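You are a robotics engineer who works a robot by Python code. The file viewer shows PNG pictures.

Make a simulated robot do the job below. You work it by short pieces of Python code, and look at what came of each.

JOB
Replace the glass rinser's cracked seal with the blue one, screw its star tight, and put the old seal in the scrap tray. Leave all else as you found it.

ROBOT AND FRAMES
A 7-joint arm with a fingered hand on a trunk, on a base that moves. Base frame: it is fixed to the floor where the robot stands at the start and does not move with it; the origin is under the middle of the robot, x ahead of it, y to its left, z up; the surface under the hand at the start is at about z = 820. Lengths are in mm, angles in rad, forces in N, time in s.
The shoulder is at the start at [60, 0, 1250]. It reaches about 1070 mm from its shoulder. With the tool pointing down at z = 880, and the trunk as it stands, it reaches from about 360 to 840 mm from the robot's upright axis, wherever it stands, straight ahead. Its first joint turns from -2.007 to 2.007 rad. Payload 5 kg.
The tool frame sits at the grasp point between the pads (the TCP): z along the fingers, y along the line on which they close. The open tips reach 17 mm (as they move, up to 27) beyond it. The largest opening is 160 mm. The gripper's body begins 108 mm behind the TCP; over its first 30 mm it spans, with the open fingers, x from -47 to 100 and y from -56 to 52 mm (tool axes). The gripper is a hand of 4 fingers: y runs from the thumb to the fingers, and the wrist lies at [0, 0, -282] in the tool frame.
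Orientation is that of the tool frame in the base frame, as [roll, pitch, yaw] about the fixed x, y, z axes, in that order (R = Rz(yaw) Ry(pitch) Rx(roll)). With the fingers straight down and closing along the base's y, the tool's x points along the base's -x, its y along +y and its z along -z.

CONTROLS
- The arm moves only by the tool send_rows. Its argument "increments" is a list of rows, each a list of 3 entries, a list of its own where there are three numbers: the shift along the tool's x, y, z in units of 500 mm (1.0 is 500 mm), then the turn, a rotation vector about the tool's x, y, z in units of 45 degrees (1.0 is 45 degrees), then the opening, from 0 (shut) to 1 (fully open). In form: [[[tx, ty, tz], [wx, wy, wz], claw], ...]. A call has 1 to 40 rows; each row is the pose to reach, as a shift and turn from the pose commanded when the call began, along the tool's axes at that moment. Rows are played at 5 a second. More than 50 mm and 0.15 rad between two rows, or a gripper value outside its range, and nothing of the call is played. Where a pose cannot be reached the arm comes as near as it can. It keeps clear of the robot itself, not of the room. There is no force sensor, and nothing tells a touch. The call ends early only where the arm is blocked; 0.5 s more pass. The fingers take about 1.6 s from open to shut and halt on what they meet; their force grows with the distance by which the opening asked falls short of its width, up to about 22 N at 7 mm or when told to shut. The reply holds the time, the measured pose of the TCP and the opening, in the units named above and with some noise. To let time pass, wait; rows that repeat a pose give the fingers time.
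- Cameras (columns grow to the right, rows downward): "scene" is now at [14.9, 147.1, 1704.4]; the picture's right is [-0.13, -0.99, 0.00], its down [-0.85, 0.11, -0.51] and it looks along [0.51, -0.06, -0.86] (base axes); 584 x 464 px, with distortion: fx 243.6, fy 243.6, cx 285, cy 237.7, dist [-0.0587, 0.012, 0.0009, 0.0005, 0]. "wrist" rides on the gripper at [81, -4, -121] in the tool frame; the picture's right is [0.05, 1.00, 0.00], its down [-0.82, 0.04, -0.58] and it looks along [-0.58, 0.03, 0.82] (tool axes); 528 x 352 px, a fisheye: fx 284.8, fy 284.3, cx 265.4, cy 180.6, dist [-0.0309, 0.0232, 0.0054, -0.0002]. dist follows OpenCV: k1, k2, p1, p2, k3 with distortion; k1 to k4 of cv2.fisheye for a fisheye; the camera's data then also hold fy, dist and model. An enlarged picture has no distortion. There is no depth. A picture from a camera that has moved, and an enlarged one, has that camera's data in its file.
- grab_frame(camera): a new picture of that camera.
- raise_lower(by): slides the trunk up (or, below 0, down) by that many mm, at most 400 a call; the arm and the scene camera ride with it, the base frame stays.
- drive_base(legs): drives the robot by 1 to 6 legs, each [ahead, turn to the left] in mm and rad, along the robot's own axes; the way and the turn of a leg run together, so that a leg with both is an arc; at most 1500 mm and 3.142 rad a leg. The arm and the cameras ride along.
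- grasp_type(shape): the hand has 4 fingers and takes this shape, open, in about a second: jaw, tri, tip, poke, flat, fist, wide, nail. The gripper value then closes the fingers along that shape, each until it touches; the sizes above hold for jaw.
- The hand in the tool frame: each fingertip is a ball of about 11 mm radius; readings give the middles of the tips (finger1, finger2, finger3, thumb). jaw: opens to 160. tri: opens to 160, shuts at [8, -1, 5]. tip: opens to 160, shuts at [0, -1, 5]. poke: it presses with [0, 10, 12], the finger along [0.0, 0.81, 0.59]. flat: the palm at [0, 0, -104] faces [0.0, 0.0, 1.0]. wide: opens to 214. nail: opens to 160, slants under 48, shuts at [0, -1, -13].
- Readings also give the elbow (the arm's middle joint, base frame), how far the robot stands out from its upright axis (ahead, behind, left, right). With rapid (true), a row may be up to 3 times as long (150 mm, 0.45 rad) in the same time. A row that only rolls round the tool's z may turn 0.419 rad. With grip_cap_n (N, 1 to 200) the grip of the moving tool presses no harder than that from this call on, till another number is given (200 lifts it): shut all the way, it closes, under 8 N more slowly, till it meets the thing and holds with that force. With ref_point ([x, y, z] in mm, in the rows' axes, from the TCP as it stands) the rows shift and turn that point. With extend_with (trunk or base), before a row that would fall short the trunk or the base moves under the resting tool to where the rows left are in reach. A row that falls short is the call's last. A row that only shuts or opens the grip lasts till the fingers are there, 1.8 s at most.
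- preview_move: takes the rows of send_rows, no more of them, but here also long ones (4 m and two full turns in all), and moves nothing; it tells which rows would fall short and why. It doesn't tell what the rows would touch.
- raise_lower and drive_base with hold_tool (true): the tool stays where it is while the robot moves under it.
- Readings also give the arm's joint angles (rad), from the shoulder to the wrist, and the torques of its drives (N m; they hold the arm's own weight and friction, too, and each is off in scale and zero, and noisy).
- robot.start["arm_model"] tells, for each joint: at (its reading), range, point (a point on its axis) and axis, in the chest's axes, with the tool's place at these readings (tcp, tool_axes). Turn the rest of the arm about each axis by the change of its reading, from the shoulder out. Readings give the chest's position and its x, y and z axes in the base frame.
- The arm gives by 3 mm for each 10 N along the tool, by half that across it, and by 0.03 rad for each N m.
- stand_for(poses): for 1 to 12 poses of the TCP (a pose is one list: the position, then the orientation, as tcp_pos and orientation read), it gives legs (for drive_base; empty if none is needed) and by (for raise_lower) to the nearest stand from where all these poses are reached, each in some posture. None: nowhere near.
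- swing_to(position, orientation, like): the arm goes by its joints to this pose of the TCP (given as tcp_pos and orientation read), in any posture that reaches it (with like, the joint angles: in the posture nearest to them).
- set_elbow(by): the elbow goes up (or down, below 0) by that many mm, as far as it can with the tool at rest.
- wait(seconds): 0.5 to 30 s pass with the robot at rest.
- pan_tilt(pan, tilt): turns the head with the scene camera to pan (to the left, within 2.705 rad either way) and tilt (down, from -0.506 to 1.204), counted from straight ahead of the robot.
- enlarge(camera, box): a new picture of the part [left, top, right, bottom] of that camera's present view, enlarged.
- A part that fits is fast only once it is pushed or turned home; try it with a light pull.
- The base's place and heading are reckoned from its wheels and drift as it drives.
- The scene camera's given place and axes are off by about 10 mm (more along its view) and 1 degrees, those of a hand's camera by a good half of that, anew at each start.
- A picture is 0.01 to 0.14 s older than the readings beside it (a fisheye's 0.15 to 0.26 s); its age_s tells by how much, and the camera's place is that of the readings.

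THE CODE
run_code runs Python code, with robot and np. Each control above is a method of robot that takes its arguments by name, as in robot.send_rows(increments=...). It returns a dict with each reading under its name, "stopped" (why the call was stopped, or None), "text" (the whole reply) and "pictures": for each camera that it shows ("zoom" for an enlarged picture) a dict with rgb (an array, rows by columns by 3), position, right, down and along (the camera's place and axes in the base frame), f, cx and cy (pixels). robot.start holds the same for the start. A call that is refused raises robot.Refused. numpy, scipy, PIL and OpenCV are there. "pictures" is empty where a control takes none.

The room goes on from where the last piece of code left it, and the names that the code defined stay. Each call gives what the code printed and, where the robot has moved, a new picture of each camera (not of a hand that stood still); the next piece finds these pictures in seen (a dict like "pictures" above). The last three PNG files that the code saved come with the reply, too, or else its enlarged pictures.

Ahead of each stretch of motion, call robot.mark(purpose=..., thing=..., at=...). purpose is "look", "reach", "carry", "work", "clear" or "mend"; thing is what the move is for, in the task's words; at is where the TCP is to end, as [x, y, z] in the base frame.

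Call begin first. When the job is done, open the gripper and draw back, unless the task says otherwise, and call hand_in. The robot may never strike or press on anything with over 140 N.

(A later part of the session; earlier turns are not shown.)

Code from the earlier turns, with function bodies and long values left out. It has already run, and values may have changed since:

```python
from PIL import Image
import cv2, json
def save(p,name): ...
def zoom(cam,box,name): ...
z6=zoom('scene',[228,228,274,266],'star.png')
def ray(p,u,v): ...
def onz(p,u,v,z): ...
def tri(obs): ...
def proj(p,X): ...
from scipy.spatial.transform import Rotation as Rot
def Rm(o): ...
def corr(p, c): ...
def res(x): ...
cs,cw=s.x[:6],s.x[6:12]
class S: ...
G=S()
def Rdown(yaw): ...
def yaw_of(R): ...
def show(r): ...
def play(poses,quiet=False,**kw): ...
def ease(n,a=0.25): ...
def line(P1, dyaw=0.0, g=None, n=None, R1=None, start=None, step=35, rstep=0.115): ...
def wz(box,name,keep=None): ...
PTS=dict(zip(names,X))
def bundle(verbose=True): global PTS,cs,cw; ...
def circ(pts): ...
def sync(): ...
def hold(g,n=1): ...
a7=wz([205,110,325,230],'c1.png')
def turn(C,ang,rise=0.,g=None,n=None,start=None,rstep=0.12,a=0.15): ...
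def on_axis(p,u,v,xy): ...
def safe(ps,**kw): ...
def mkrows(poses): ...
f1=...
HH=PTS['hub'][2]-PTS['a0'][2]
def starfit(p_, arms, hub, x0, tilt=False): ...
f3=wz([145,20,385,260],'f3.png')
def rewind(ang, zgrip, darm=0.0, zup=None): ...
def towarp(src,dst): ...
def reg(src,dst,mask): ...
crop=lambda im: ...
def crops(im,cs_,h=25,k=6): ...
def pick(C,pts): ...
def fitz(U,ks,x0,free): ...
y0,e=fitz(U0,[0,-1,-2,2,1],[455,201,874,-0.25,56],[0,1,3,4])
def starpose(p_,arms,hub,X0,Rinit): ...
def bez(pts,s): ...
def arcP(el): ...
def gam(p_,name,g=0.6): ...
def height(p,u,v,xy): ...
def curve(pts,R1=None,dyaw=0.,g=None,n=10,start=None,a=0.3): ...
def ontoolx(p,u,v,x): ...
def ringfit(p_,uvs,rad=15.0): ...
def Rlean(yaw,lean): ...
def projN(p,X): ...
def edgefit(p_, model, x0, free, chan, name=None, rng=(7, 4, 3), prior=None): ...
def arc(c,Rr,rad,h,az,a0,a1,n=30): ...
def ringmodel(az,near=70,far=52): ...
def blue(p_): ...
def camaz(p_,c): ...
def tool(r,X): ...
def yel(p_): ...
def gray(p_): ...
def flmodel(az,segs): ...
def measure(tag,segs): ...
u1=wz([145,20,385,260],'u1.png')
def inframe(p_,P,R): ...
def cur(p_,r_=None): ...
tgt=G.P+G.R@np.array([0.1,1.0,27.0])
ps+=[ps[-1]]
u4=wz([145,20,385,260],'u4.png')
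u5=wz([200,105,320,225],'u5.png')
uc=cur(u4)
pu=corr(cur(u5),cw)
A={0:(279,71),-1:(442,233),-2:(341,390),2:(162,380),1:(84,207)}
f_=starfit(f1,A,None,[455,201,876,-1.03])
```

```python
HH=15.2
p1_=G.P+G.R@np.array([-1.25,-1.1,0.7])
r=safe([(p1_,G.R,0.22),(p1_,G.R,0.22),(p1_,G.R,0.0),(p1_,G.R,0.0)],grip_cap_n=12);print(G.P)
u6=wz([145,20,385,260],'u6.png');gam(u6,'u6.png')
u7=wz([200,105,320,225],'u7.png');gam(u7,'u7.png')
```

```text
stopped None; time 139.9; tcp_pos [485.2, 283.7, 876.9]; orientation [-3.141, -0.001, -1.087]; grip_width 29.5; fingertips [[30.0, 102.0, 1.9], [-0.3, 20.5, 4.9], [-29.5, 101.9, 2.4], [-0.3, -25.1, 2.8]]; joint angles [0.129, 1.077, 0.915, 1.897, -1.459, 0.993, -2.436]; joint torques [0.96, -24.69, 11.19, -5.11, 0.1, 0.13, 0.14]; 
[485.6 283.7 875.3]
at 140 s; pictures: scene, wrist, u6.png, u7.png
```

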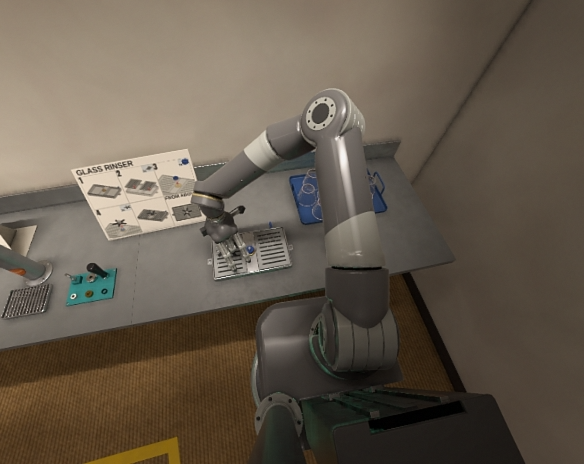

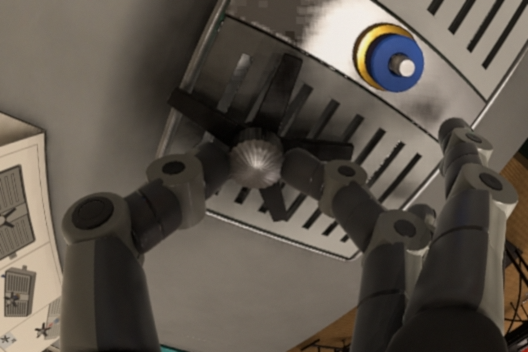

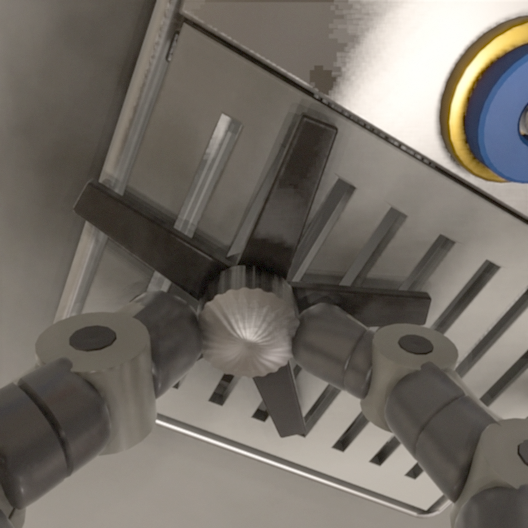

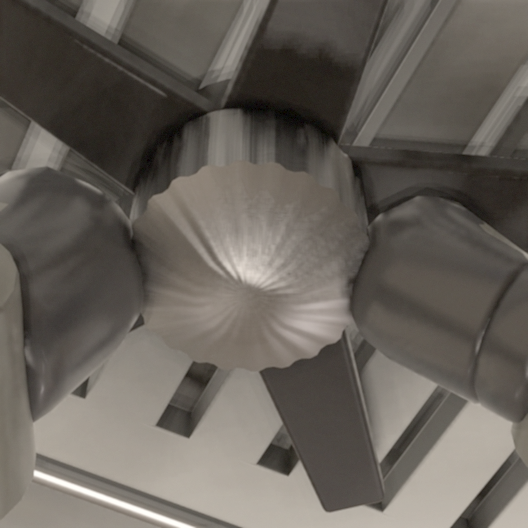

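```python
A={0:(321,121),-1:(428,310),-2:(293,435),1:(84,197)}
Xs,Rs,e=starpose(cur(u6),A,(249,333),[487,283,856],Rot.from_euler('z',-1.4).as_matrix());print(Xs,Rs[:,2].round(3).tolist(),e,tool(G.last,Xs+HH*Rs[:,2]))
robot.mark(purpose='carry',thing='star, onto the stem',at=[454,200,900])
ps=line(G.P+[0,-1,12],n=3);ps+=[ps[-1]]
r=safe(ps);print(G.P)
u8=wz([145,20,385,260],'u8.png');gam(u8,'u8.png')
```

```text
[486.9 282.9 857.6] [-0.015, -0.021, 1.0] 0.4724629102076371 [ 1.6 -0.8  4.1]
stopped None; time 140.9; tcp_pos [485.7, 284.0, 889.3]; orientation [-3.141, -0.001, -1.087]; grip_width 29.4; fingertips [[29.7, 93.9, 3.2], [-0.3, 20.5, 4.9], [-30.0, 97.2, 3.7], [-0.3, -25.1, 2.8]]; joint angles [0.14, 1.054, 0.932, 1.904, -1.438, 1.005, -2.454]; joint torques [1.07, -23.76, 10.17, -5.04, 0.09, 0.17, 0.04]; 
[485.6 282.7 887.3]
at 141 s; pictures: scene, wrist, u8.png
```

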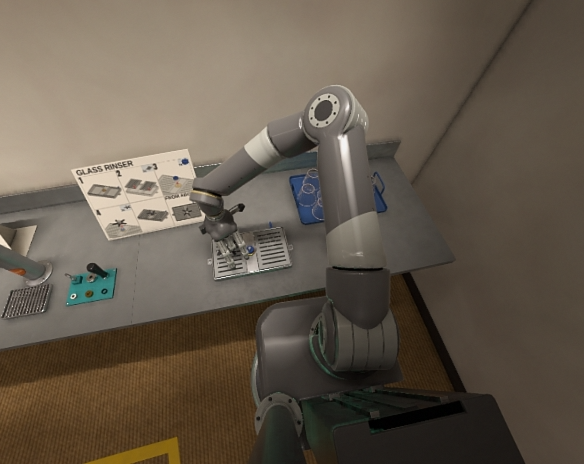

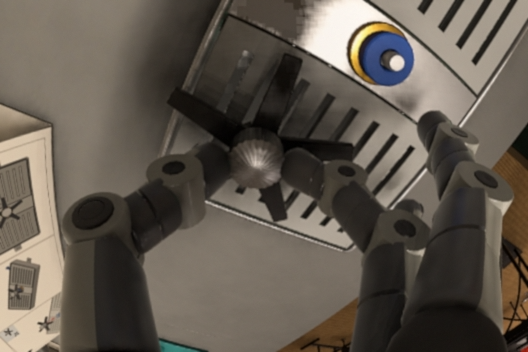

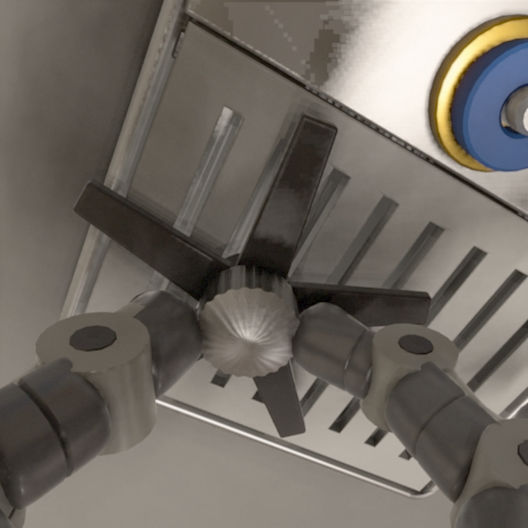

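```python
A={0:(321,121),-1:(428,310),-2:(293,435),1:(84,197)}
Xs,Rs,e=starpose(cur(u8),A,(249,333),[487,283,868],Rot.from_euler('z',-1.4).as_matrix());ST=tool(G.last,Xs-11*Rs[:,2]);print(ST,Rs[:,2].round(3).tolist())
Rh=Rdown(np.radians(-48))
hov=np.array([454.5,199.5,874+8])-Rh@ST;hov[2]-=1.5
ps=curve([G.P+[-3,-8,32],hov+[8,22,10],hov],R1=Rh,n=10);ps+=[ps[-1]]
for p_ in ps[::2]: print(p_[0])
r=safe(ps);print(G.P)
v1=wz([145,20,385,260],'v1.png');gam(v1,'v1.png')
v2=wz([210,65,310,165],'v2.png');gam(v2,'v2.png')
v3=zoom('scene',[228,228,274,266],'v3.png');gam(v3,'v3.png')
```

```text
[ 1.3 -1.4 30.3] [-0.015, -0.021, 1.0]
[485.2 281.5 891. ]
[480.4 269.6 905.7]
[471.  246.4 914.8]
[460.6 220.4 915.9]
[453.6 202.3 912. ]
[452.6 199.5 910.8]
stopped None; time 143.4; tcp_pos [453.0, 200.2, 911.1]; orientation [3.138, 0.005, -0.842]; grip_width 29.4; fingertips [[29.7, 93.9, 3.2], [-0.3, 20.5, 4.9], [-30.0, 97.2, 3.7], [-0.3, -25.1, 2.8]]; joint angles [0.361, 0.939, 0.983, 2.135, -1.442, 0.937, -2.698]; joint torques [0.64, -21.13, 9.82, -4.57, 0.08, 0.17, 0.05]; 
[452.6 199.5 910.8]
at 143 s; pictures: scene, wrist, v1.png, v2.png, v3.png
```

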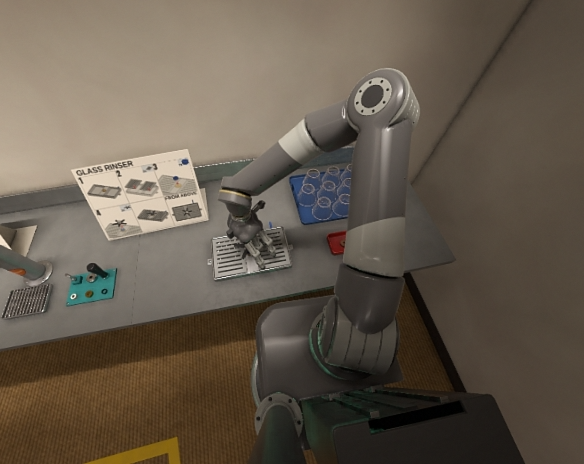

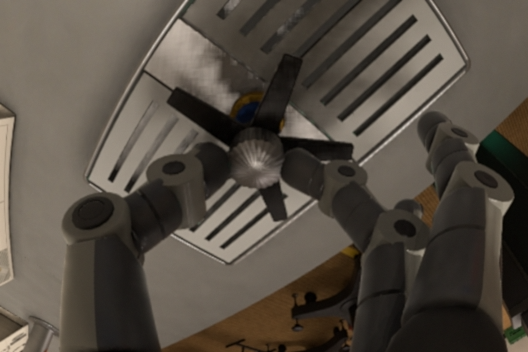

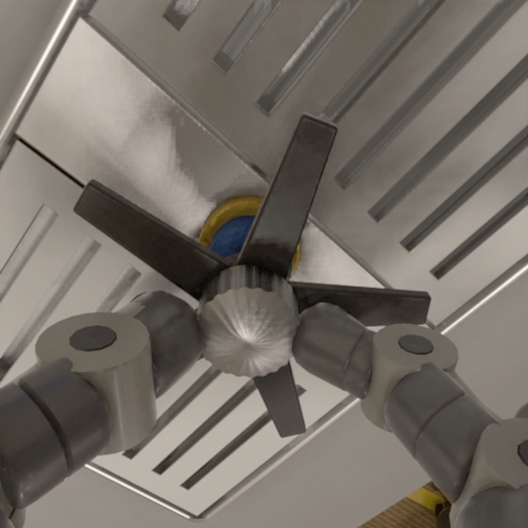

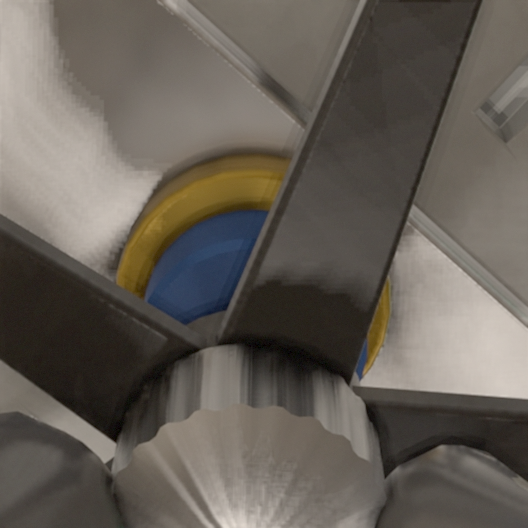

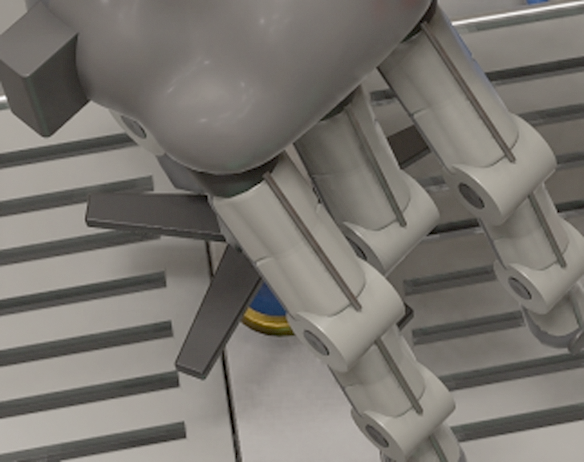

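```python
A={0:(321,121),-1:(428,310),-2:(293,435),1:(84,197)}
Xs,Rs,e=starpose(cur(v1),A,(249,333),[454,200,892],Rot.from_euler('z',-1.15).as_matrix());print('star bottom',Xs-11*Rs[:,2],Rs[:,2].round(3).tolist())
pv=corr(cur(v2),cw)
fl=[(116,280),(135,228),(170,194),(230,170),(285,171),(391,305),(382,345),(366,375)]
rb=[(144,298),(160,255),(200,222),(240,210),(268,211)]
for z in (850,851.5,853):
    print(z,circ([onz(pv,*uv,z) for uv in fl]))
v2c=cur(v2);c0=np.array([454.5,199.5,851.5]);az=camaz(v2c,c0)
f,e=edgefit(v2c,flmodel(az,[(68,80),(-115,-85)]),np.r_[c0,19.0],[0,1,2],yel(v2),'v2f.png',rng=(12,6,3));print('flange',f.round(2).tolist(),e)
def m_(x): return [(arc(x[:3],np.eye(3),15,0.8,az,-5,70,25),x[:3],1)]
f,e=edgefit(v2c,m_,np.r_[c0,15.0],[0,1],blue(v2),None,rng=(12,6,3));print('ring',f.round(2).tolist(),e)
print('strip',onz(corr(cur(v1),cw),80,14,845),onz(corr(cur(v1),cw),17,137,845),onz(corr(cur(v1),cw),440,331,845),PTS['s0'],PTS['s1'],PTS['s2'])
```

```text
star bottom [454.7 200.2 880.8] [-0.002, -0.025, 1.0]
850 (array([455.6, 199.9]), np.float64(19.351463664303807))
851.5 (array([456. , 199.4]), np.float64(19.191270925752757))
853 (array([456.4, 198.9]), np.float64(19.031078187194975))
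flange [456.23, 199.2, 852.04, 19.0] 0.3117898394776304
ring [455.31, 200.24, 851.5, 15.0] 0.2428689803032811
strip [542.6 181.8 845. ] [539.1 226.5 845. ] [370.5 171.6 845. ] [540.4 183.6 844.9] [538.3 228.4 844.8] [372.2 175.  844.9]
at 143 s; pictures: v2f.png
```

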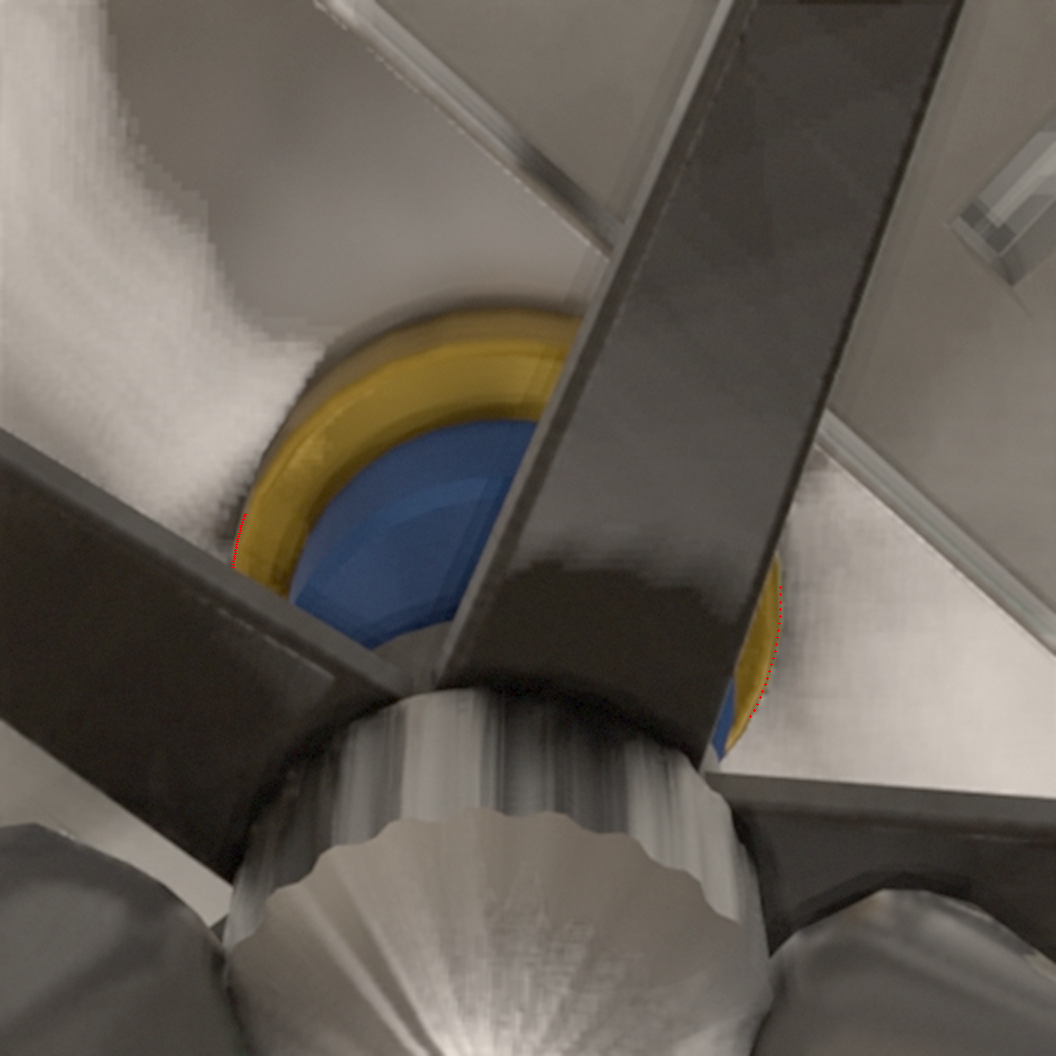

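```python
p1_=G.P+np.array([1.3,-0.8,-3.5])
ps=line(p1_,n=2);ps+=line(p1_+[0,0,-10],n=5,start=ps[-1]);ps+=[ps[-1]]
r=safe(ps);print(G.P)
v4=wz([145,20,385,260],'v4.png');gam(v4,'v4.png')
v5=wz([210,75,310,175],'v5.png');gam(v5,'v5.png')
v6=zoom('scene',[228,228,274,266],'v6.png');gam(v6,'v6.png')
```

```text
stopped None; time 145.1; tcp_pos [453.3, 201.0, 899.9]; orientation [3.138, 0.003, -0.836]; grip_width 29.3; fingertips [[29.7, 93.9, 3.2], [-0.3, 20.5, 4.9], [-30.0, 97.2, 3.7], [-0.3, -25.1, 2.8]]; joint angles [0.346, 0.955, 0.958, 2.131, -1.466, 0.918, -2.679]; joint torques [2.51, -21.38, 7.31, -4.98, -0.35, 0.51, 0.06]; 
[453.9 198.7 897.3]
at 145 s; pictures: scene, wrist, v4.png, v5.png, v6.png
```

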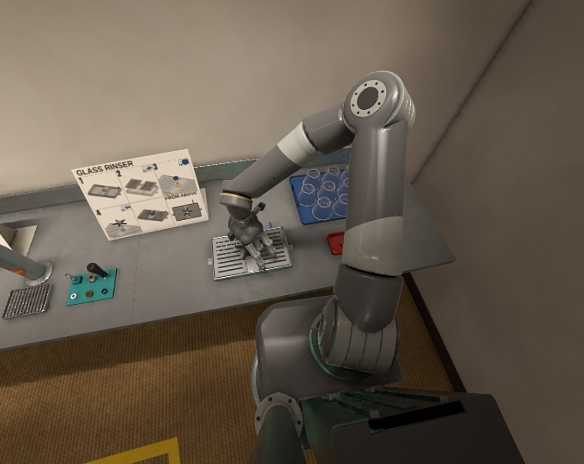

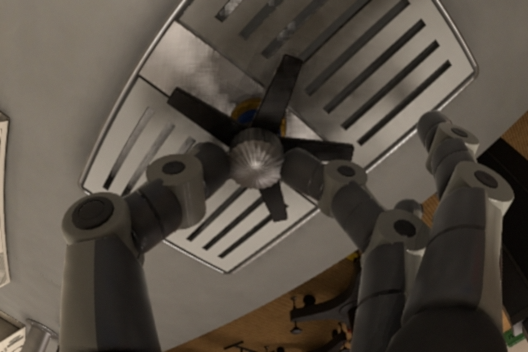

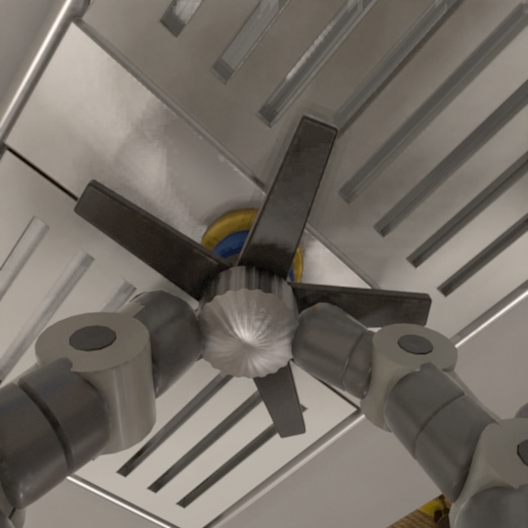

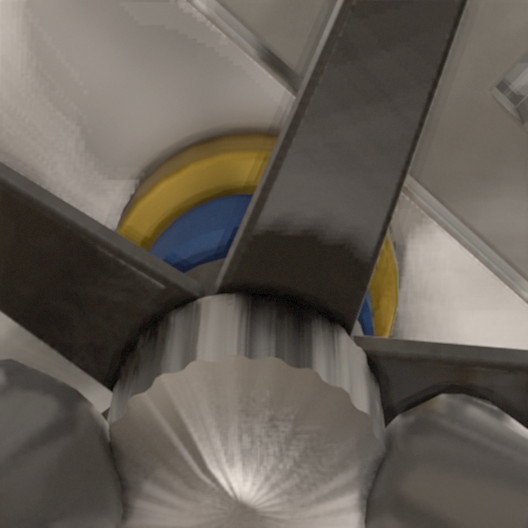

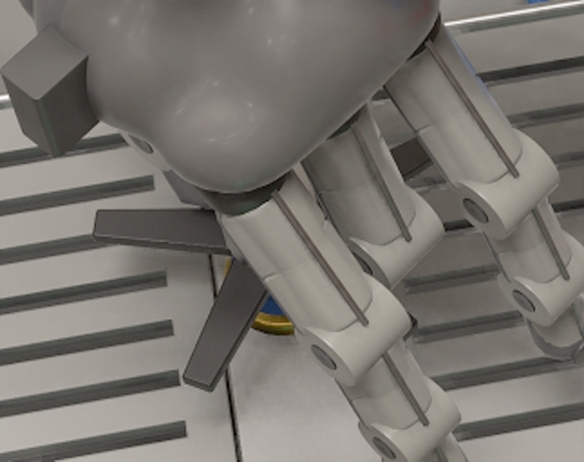

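```python
HUB=np.array([454.8,200.8])
robot.mark(purpose='work',thing='screw the star on',at=[456,202,898])
pc_=np.r_[HUB-(G.R@ST)[:2],G.P[2]]
ps=[(pc_,G.R,0.0)]
ps+=turn(HUB,-3.3,rise=-0.8,start=ps[-1]);print(len(ps))
r=safe(ps,grip_cap_n=14);print(G.P)
v7=wz([145,20,385,260],'v7.png');gam(v7,'v7.png')
v8=zoom('scene',[228,228,274,266],'v8.png');gam(v8,'v8.png')
```

```text
27
stopped None; time 150.9; tcp_pos [458.5, 199.2, 899.8]; orientation [-3.139, 0.001, 2.149]; grip_width 27.7; fingertips [[29.7, 93.9, 3.2], [0.1, 20.4, 5.7], [-30.0, 97.2, 3.7], [-0.1, -25.9, 4.6]]; joint angles [0.222, 0.84, 0.796, 2.121, -1.258, 0.763, 0.559]; joint torques [-0.87, -19.38, 7.63, -3.13, 0.5, -0.29, 0.04]; 
[456.7 200.5 896.5]
at 151 s; pictures: scene, wrist, v7.png, v8.png
```

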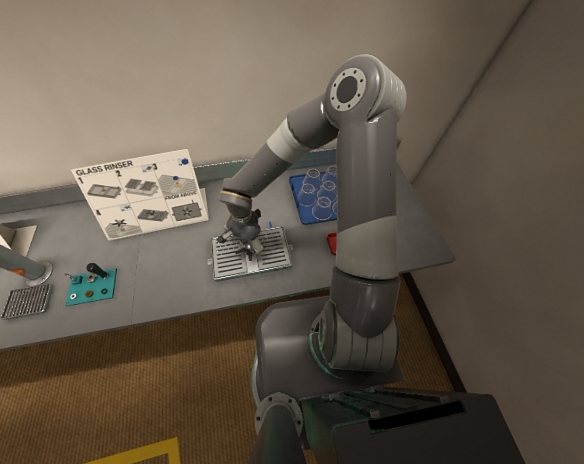

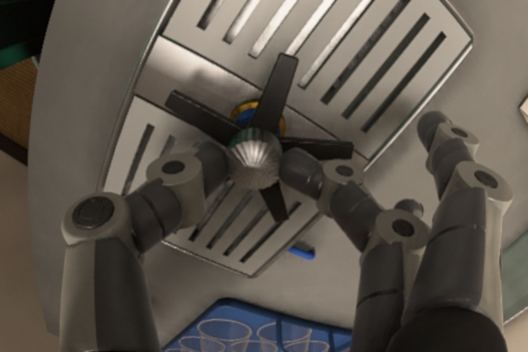

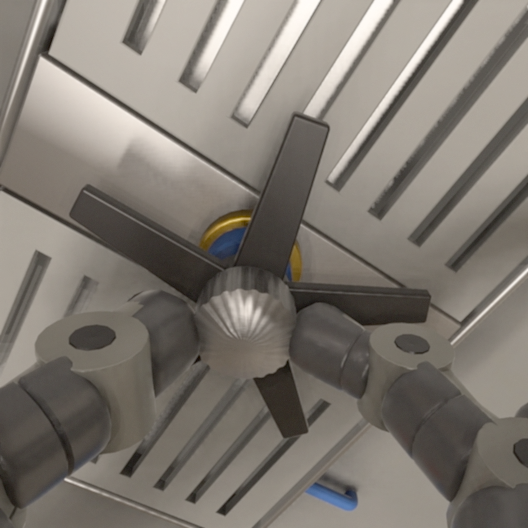

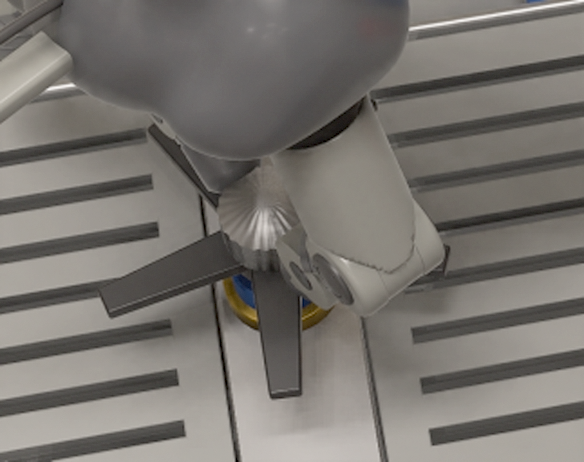

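```python
mask=np.zeros((462,584),np.uint8);mask[400:455,10:240]=1;mask[330:455,10:200]=1;mask[330:455,400:570]=1;mask[100:455,480:570]=1
wv8=reg(v8,z6,mask)
mask6=np.zeros((462,584),np.uint8);mask6[270:455,10:170]=1;mask6[400:455,10:240]=1;mask6[390:455,470:570]=1;mask6[10:90,450:575]=1
wv6=reg(v6,z6,mask6)
C8=[(105,303),(287,397)];C6=[(95,226),(200,386)]
Image.fromarray(np.hstack([crops(wv8,C8),crops(wv6,C6)])).save('k3.png')
```

```text
0.8004029102299525 [[0.9999992847442627, -0.0012081942986696959, -1.2009207010269165], [0.0012081942986696959, 0.9999992847442627, -8.3257474899292]]
0.856969665053101 [[0.9999998807907104, -0.0005032793269492686, 0.05560737103223801], [0.0005032793269492686, 0.9999998807907104, -7.912868976593018]]
at 151 s; pictures: k3.png
```

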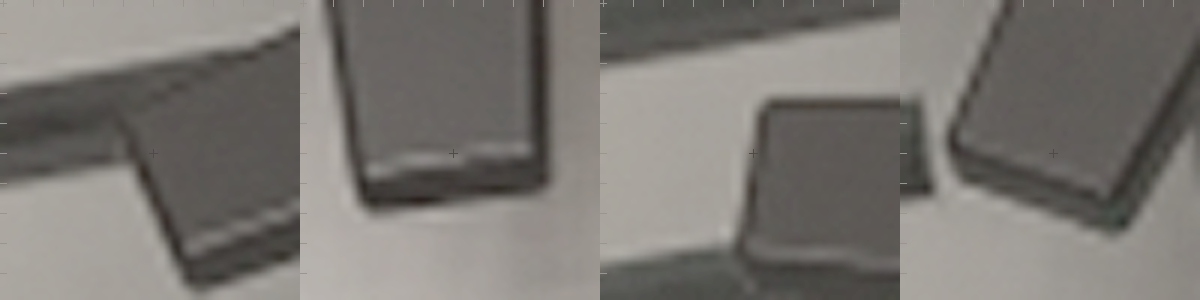

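```python
print(v8['position'],v8['along'].tolist(),z6['position'],z6['along'].tolist(),G.last['chest position'],G.last['robot x, y, heading'])
pc=corr(z6,cs)
U8=pick(C8,[(155,187),(150,164)]);U6=pick(C6,[(153,179),(130,171)])
for U,ks,a0_ in((U6,[0,1],1.45),(U8,[0,1],1.9)):
    y=y0.copy();y[3]=a0_;print(*[np.round(v,2).tolist() for v in fitz(U,ks,y,[2,3])])
crop=lambda im:cv2.resize(im[150:360,190:370],None,fx=3,fy=3,interpolation=cv2.INTER_CUBIC)
im=np.hstack([crop(z6['rgb']),crop(wv8)]);im=(255*(im/255.)**0.6).astype(np.uint8)
for y in range(0,630,50): cv2.line(im,(0,y),(1080,y),(0,255,0),1)
Image.fromarray(im).save('cmp.png')
```

```text
[  14.7  146.8 1698.8] [0.5097, -0.0644, -0.8579] [  14.9  147.1 1704.4] [0.5096, -0.0646, -0.858] [-0.6, -0.4, 1244.9] [-2.5, -1.7, 0.001]
[455.63, 201.99, 880.31, 1.38, 56.19] 1.13
[455.63, 201.99, 879.57, 1.88, 56.19] 0.76
at 151 s; pictures: cmp.png
```

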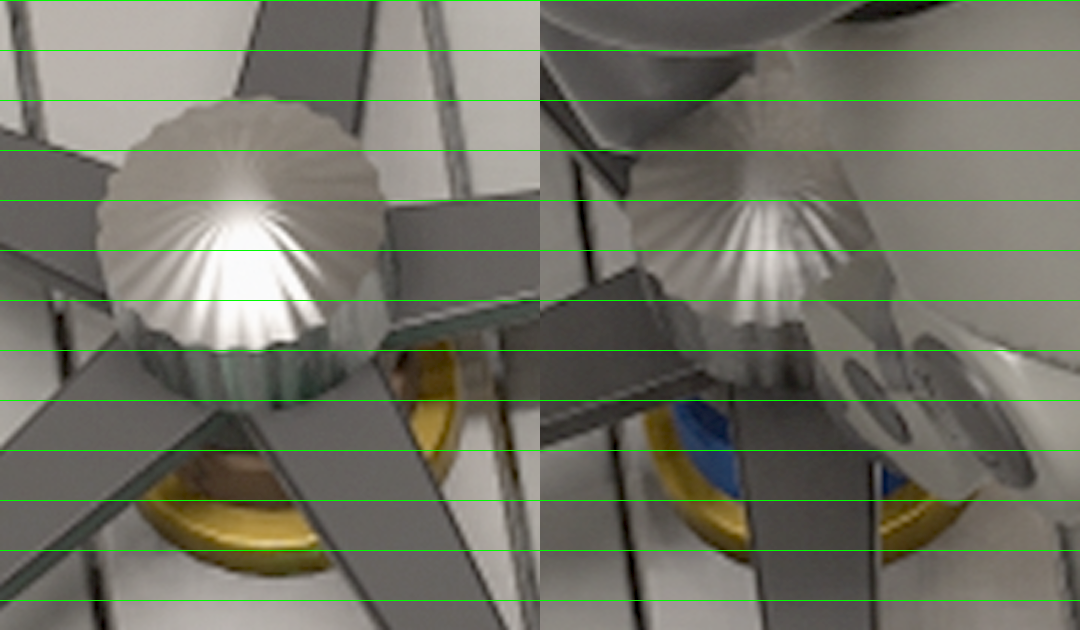

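```python
robot.mark(purpose='work',thing='screw the star on',at=[453,201,897])
HUB=np.array([454.9,200.7])
ps=turn(HUB,-3.3,rise=0.3);print(len(ps))
r=safe(ps);print(G.P,r['text'])
v9=wz([145,20,385,260],'v9.png');gam(v9,'v9.png')
```

```text
26
stopped None; time 156.4; tcp_pos [454.5, 200.6, 899.6]; orientation [3.139, 0.001, -1.153]; grip_width 27.1; fingertips [[29.7, 93.9, 3.2], [-0.1, 21.1, 5.2], [-30.0, 97.2, 3.7], [-0.1, -25.9, 4.6]]; joint angles [-0.574, 0.641, -0.115, 2.129, 0.075, 0.443, 2.92]; joint torques [-0.03, -21.96, 0.8, -6.82, 0.34, -0.02, 0.09]; 
[453.2 201.2 896.8] time: 156.4
tcp_pos: [454.5, 200.6, 899.6]
orientation: [3.139, 0.001, -1.153]
grip_width: 27.1
shape: tip
fingertips: [[29.7, 93.9, 3.2], [-0.1, 21.1, 5.2], [-30.0, 97.2, 3.7], [-0.1, -25.9, 4.6]]
joint angles: [-0.574, 0.641, -0.115, 2.129, 0.075, 0.443, 2.92]
joint torques: [-0.03, -21.96, 0.8, -6.82, 0.34, -0.02, 0.09]
elbow: [284.9, 138.8, 1530.7]
joints allow a turn about the tool's z of: [1.222, -6.283]
trunk travel left (down, up): [-854.0, 136.0]
robot x, y, heading: [-2.5, -1.7, 0.001]
stands out: [534.0, 302.0, 345.0, 345.0]
chest position: [-0.7, -0.2, 1245.4]
chest axes: [[1.0, 0.0, 0.0002], [0.0, 1.0, 0.0], [-0.0002, 0.0, 1.0]]
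head pan, tilt: [-0.126, 1.031]
at 156 s; pictures: scene, wrist, v9.png
```

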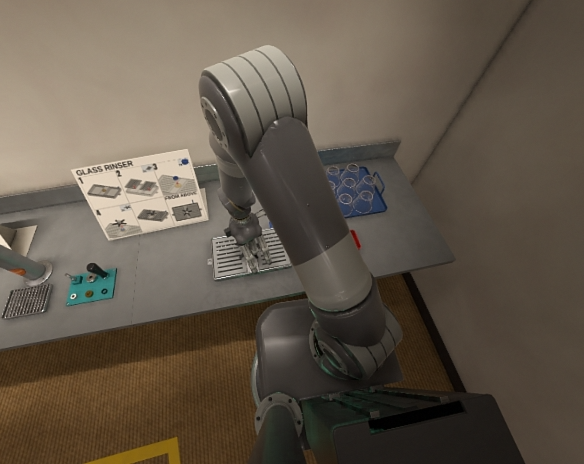

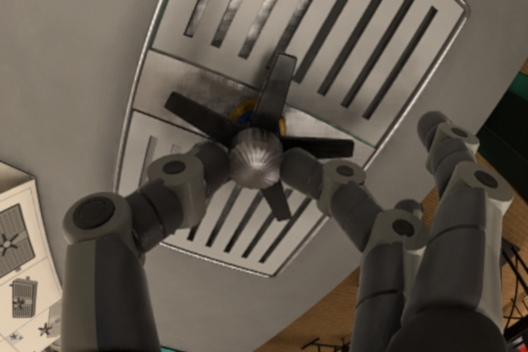

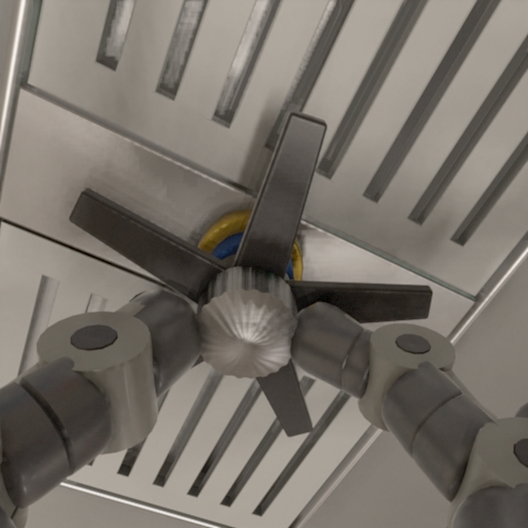

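```python
A={0:(310,119),-1:(430,303),-2:(301,434),1:(79,206)}
fs=starfit(cur(v9),A,(247,333),[454,200,879,-1.45]);print(fs,tool(G.last,fs[0]))
robot.mark(purpose='work',thing='try the star with a light pull',at=[454,201,901])
r=safe(line(G.P+[0,0,6.0],n=3));print(G.P)
v10=wz([145,20,385,260],'v10.png');gam(v10,'v10.png')
```

```text
(array([456.2, 199.9, 880.3]), array([-80.4]), np.float64(0.5758390190732996)) [ 1.3 -1.3 19.3]
stopped None; time 157.2; tcp_pos [453.4, 201.6, 901.0]; orientation [3.137, 0.002, -1.153]; grip_width 25.6; fingertips [[29.7, 93.9, 3.2], [-0.1, 21.5, 5.5], [-30.0, 97.2, 3.7], [-0.1, -25.9, 4.6]]; joint angles [-0.63, 0.639, -0.18, 2.131, 0.164, 0.459, 2.834]; joint torques [-0.06, -26.77, -0.4, -8.04, 0.07, 0.26, 0.1]; 
[453.2 201.2 902.8]
at 157 s; pictures: scene, wrist, v10.png
```

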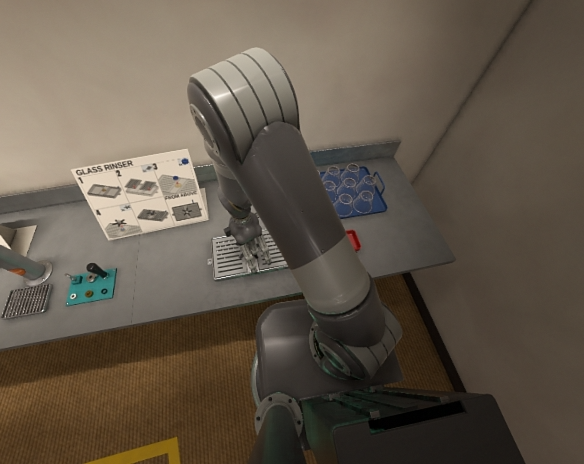

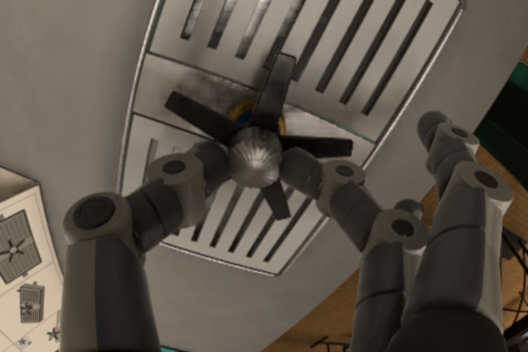

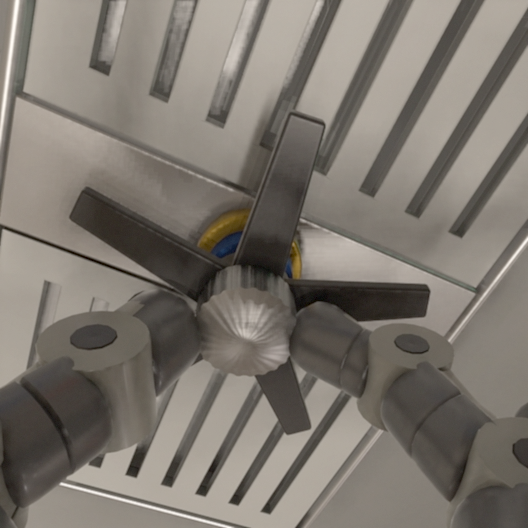

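```python
def roll(ang,start,rs=0.335):
    Pa,Ra,ga=start;n=int(np.ceil(abs(ang)/rs))
    while np.max(np.diff(np.r_[0,ease(n,0.15)]))*abs(ang)>0.40: n+=1
    return [(Pa,Rot.from_euler('z',ang*s_).as_matrix()@Ra,ga) for s_ in ease(n,0.15)]
def rewind2(ang,xy,zg,zup,gopen=0.30):
    ps=[(G.P.copy(),G.R,gopen)]
    ps+=line([xy[0],xy[1],zup],n=2,start=ps[-1])
    ps+=roll(ang,ps[-1]);ps+=[ps[-1]]
    ps+=line([xy[0],xy[1],zg],g=0.25,n=3,start=ps[-1])
    return ps
robot.mark(purpose='reach',thing='star, grip anew for the second stroke',at=[455,201,899])
ps=rewind2(2*np.pi,[454.5,200.5],898.4,908);ps+=[ps[-1]];print(len(ps))
r=safe(ps);print(G.P)
w1_=wz([145,20,385,260],'w1.png');gam(w1_,'w1.png')
```

```text
27
stopped None; time 163.9; tcp_pos [455.5, 200.4, 899.5]; orientation [3.139, -0.003, -1.151]; grip_width 38.1; fingertips [[29.8, 125.3, -15.1], [-0.5, 27.9, 5.9], [-30.2, 121.9, -12.4], [-0.2, -32.9, 4.8]]; joint angles [0.25, 0.867, 0.838, 2.126, -1.318, 0.801, -2.396]; joint torques [0.37, -20.11, 7.95, -4.61, 0.32, 0.27, 0.04]; 
[454.5 200.5 898.4]
at 164 s; pictures: scene, wrist, w1.png
```

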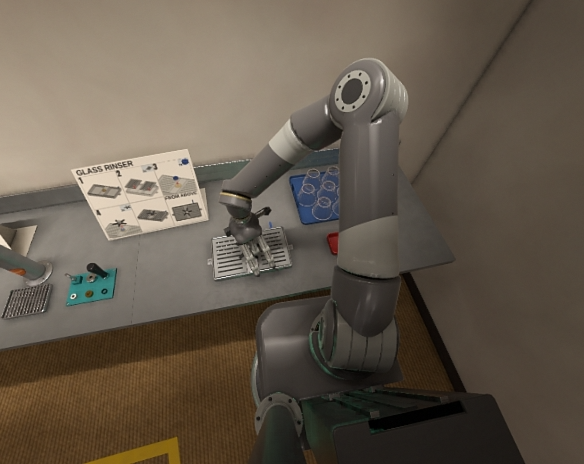

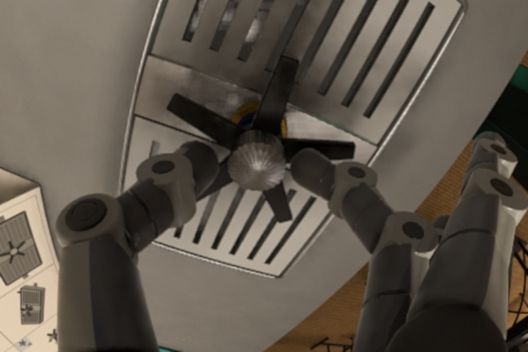

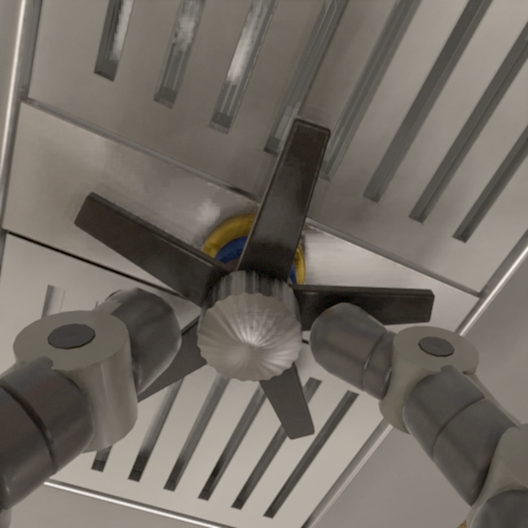

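```python
A={0:(314,124),-1:(433,306),-2:(303,438),1:(83,209)}
fs=starfit(cur(w1_),A,(250,337),[454,200,879,-1.45]);print(fs,tool(G.last,fs[0]))
robot.mark(purpose='work',thing='screw the star on',at=[455,201,898])
ps=[(G.P.copy(),G.R,0.0),(G.P+[0,0,-1.2],G.R,0.0)]
ps+=roll(-6.5,ps[-1],rs=0.28);ps+=[ps[-1]];print(len(ps))
r=safe(ps,grip_cap_n=14);print(G.P)
w2_=wz([145,20,385,260],'w2.png');gam(w2_,'w2.png')
```

```text
(array([456. , 200.1, 880.8]), array([-80.5]), np.float64(0.8769217665157986)) [ 0.4 -0.3 18.7]
27
stopped None; time 170.1; tcp_pos [454.4, 201.3, 898.8]; orientation [3.136, -0.002, -1.375]; grip_width 23.8; fingertips [[30.7, 94.5, 5.2], [0.0, 21.5, 5.4], [-29.6, 94.4, 4.8], [0.0, -24.9, 4.4]]; joint angles [-0.848, 0.691, -0.428, 2.124, 0.501, 0.532, 2.737]; joint torques [1.8, -23.1, -3.58, -6.92, 0.13, -0.35, 0.13]; 
[454.5 200.5 897.2]
at 170 s; pictures: scene, wrist, w2.png
```

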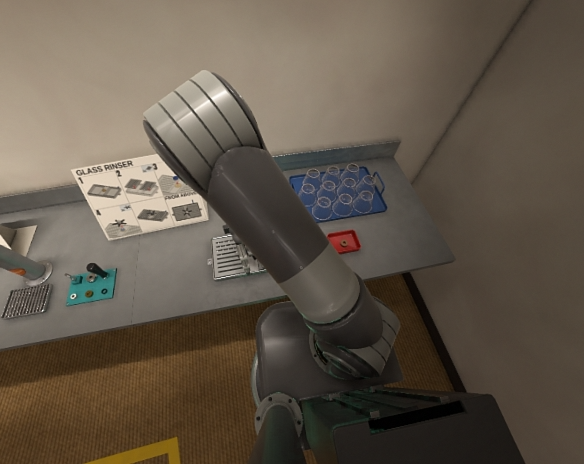

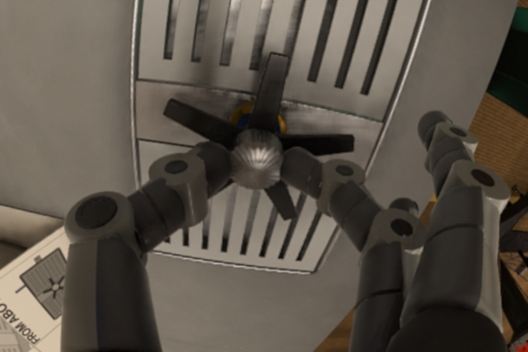

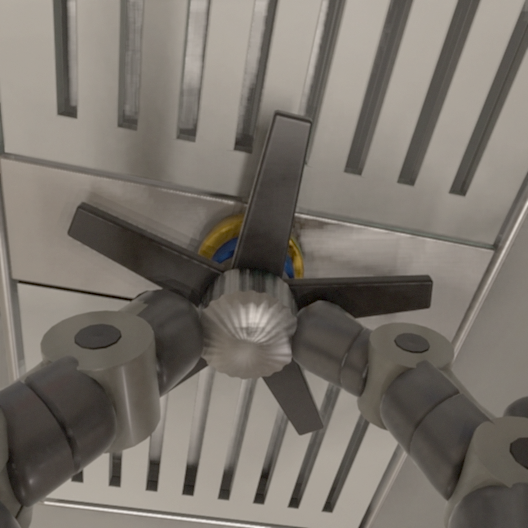

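```python
A={0:(294,117),-1:(431,293),-2:(312,432),1:(75,221)}
fs=starfit(cur(w2_),A,(249,335),[454,200,879,-1.55]);print(fs,tool(G.last,fs[0]))
robot.mark(purpose='reach',thing='star, grip anew for the third stroke',at=[455,201,898])
ps=rewind2(2*np.pi+0.14,[454.3,200.6],897.0,907);print(len(ps))
r=safe(ps)
if r and not r['stopped']:
    robot.mark(purpose='work',thing='screw the star on',at=[455,201,897])
    ps=[(G.P.copy(),G.R,0.0),(G.P+[0,0,-1.2],G.R,0.0)]
    ps+=roll(-6.6,ps[-1],rs=0.28);ps+=[ps[-1]];print(len(ps))
    r=safe(ps,grip_cap_n=14);print(G.P)
w3_=wz([145,20,385,260],'w3.png');gam(w3_,'w3.png')
```

```text
(array([455.5, 200.9, 879.2]), array([-88.9]), np.float64(0.48112938168125785)) [ 0.5 -1.1 19.6]
27
stopped None; time 176.8; tcp_pos [454.9, 201.8, 898.9]; orientation [3.139, 0.0, -1.231]; grip_width 38.4; fingertips [[29.6, 122.7, -14.4], [0.4, 29.1, 6.2], [-30.5, 118.5, -10.2], [0.5, -32.0, 4.2]]; joint angles [0.208, 0.836, 0.782, 2.126, -1.251, 0.747, -2.335]; joint torques [1.07, -22.23, 7.31, -4.44, 0.16, 0.29, 0.08]; 
27
stopped None; time 182.8; tcp_pos [455.1, 201.5, 896.0]; orientation [3.141, 0.002, -1.555]; grip_width 26.1; fingertips [[29.7, 99.2, 3.3], [0.1, 22.4, 5.3], [-30.3, 95.4, 4.4], [-0.5, -25.3, 3.4]]; joint angles [-0.948, 0.733, -0.545, 2.126, 0.667, 0.579, 2.754]; joint torques [-1.04, -23.57, -3.01, -5.45, 0.05, 0.8, 0.16]; 
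[454.3 200.6 895.8]
at 183 s; pictures: scene, wrist, w3.png
```

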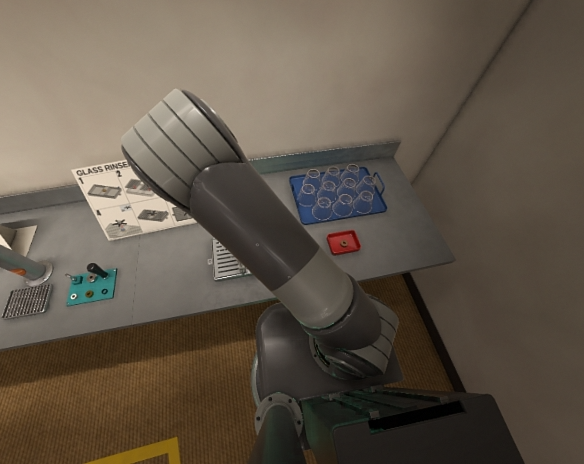

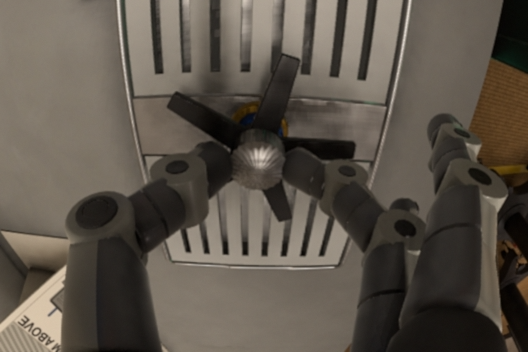

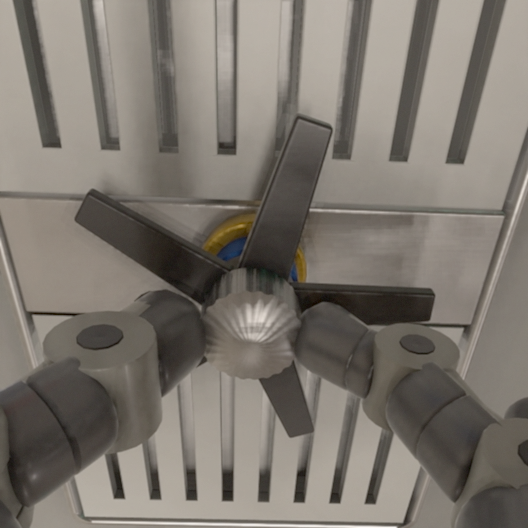

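```python
A={0:(316,120),-1:(433,305),-2:(302,436),1:(83,205)}
fs=starfit(cur(w3_),A,(252,337),[454,200,879,-1.8]);print(fs,tool(G.last,fs[0]))
arm_az=np.radians(fs[1][0]);ang=2*np.pi+(arm_az+np.radians(36)-yaw_of(Rm(G.last['orientation'])));print(ang)
HUB=np.array([454.7,200.8]);OFF=np.array([-7.2,-1.5,0])
Rg=Rot.from_euler('z',ang).as_matrix()@G.R;tg=np.r_[HUB,890.4]-Rg@OFF
robot.mark(purpose='reach',thing='star, grip between its arms to tighten',at=[float(a_) for a_ in tg])
ps=[(G.P.copy(),G.R,0.30)]
ps+=line(G.P+[0,0,9],n=2,start=ps[-1])
ps+=roll(ang,ps[-1]);ps+=[ps[-1]]
ps+=curve([tg+[0,0,14],tg],g=0.27,n=5,start=ps[-1]);ps+=[ps[-1]];print(len(ps))
r=safe(ps);print(G.P)
w4_=wz([145,20,385,260],'w4.png');gam(w4_,'w4.png')
w5_=zoom('scene',[228,228,274,266],'w5.png');gam(w5_,'w5.png')
```

```text
(array([455.4, 200.2, 877.5]), array([-104.]), np.float64(1.0371022744929472)) [ 1.3 -0.2 18.5]
6.65186853818136
30
stopped None; time 189.8; tcp_pos [455.9, 194.3, 891.4]; orientation [-3.139, 0.001, -1.183]; grip_width 43.8; fingertips [[29.7, 125.1, -15.1], [-0.1, 33.2, 7.3], [-29.3, 121.8, -13.0], [-0.3, -35.5, 4.2]]; joint angles [0.171, 0.819, 0.717, 2.131, -1.213, 0.686, -2.389]; joint torques [0.57, -22.61, 6.66, -5.2, 0.05, 0.08, 0.11]; 
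[456.1 193.6 890.4]
at 190 s; pictures: scene, wrist, w4.png, w5.png
```

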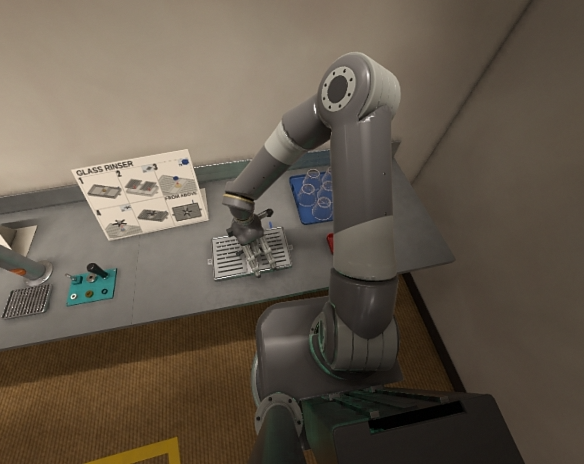

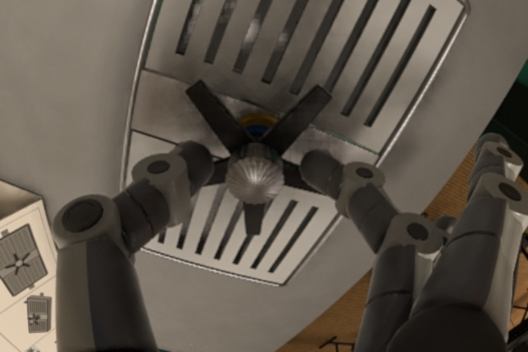

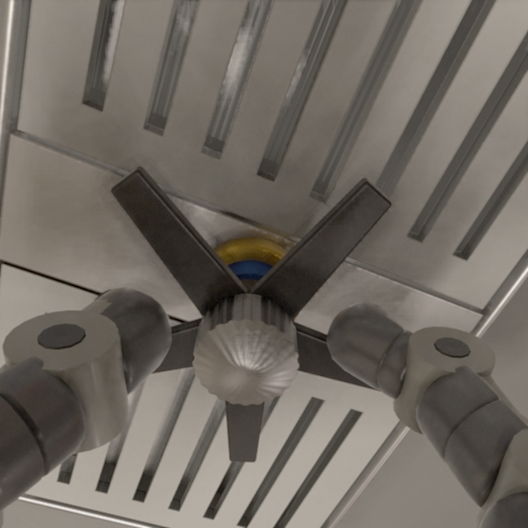

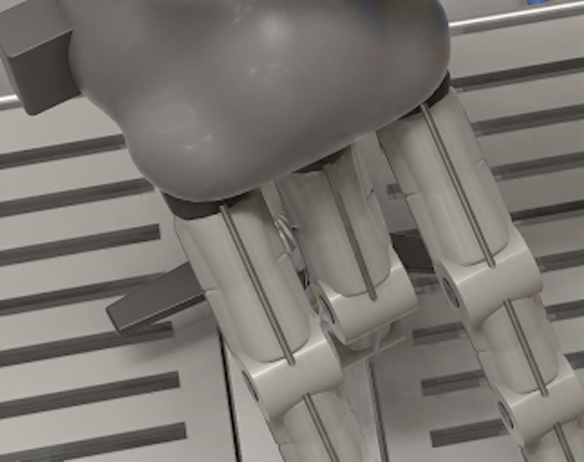

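```python
A={0:(377,194),1:(125,181),-2:(243,461)}
fs=starfit(cur(w4_),A,(246,364),[454,200,879,-1.8]);print(fs,tool(G.last,fs[0]))
REL0=fs[1][0]-np.degrees(yaw_of(Rm(G.last['orientation'])));print(REL0)
robot.mark(purpose='work',thing='screw the star tight',at=[453,208,890])
ps=[(G.P.copy(),G.R,0.0)]
ps+=turn(HUB,-3.3,rise=-0.8,start=ps[-1]);print(len(ps))
r=safe(ps,grip_cap_n=200);print(G.P);TURNED=3.3
w6_=wz([145,20,385,260],'w6.png');gam(w6_,'w6.png')
w7_=zoom('scene',[228,228,274,266],'w7.png');gam(w7_,'w7.png')
```

```text
(array([455.1, 200.5, 876.4]), array([-104.2]), np.float64(0.4608213572938385)) [-6.  -1.5 15. ]
-36.378858985806005
27
stopped None; time 195.7; tcp_pos [455.9, 209.1, 890.8]; orientation [3.134, -0.004, 1.803]; grip_width 19.7; fingertips [[29.5, 94.0, 3.6], [-0.2, 17.9, 7.8], [-30.0, 102.8, -0.3], [-0.8, -25.3, 4.3]]; joint angles [-0.353, 0.665, 0.147, 2.119, -0.36, 0.422, 0.365]; joint torques [-0.53, -20.73, 3.03, -4.58, 0.47, 0.48, 0.14]; 
[454.5 208.2 889.6]
at 196 s; pictures: scene, wrist, w6.png, w7.png
```

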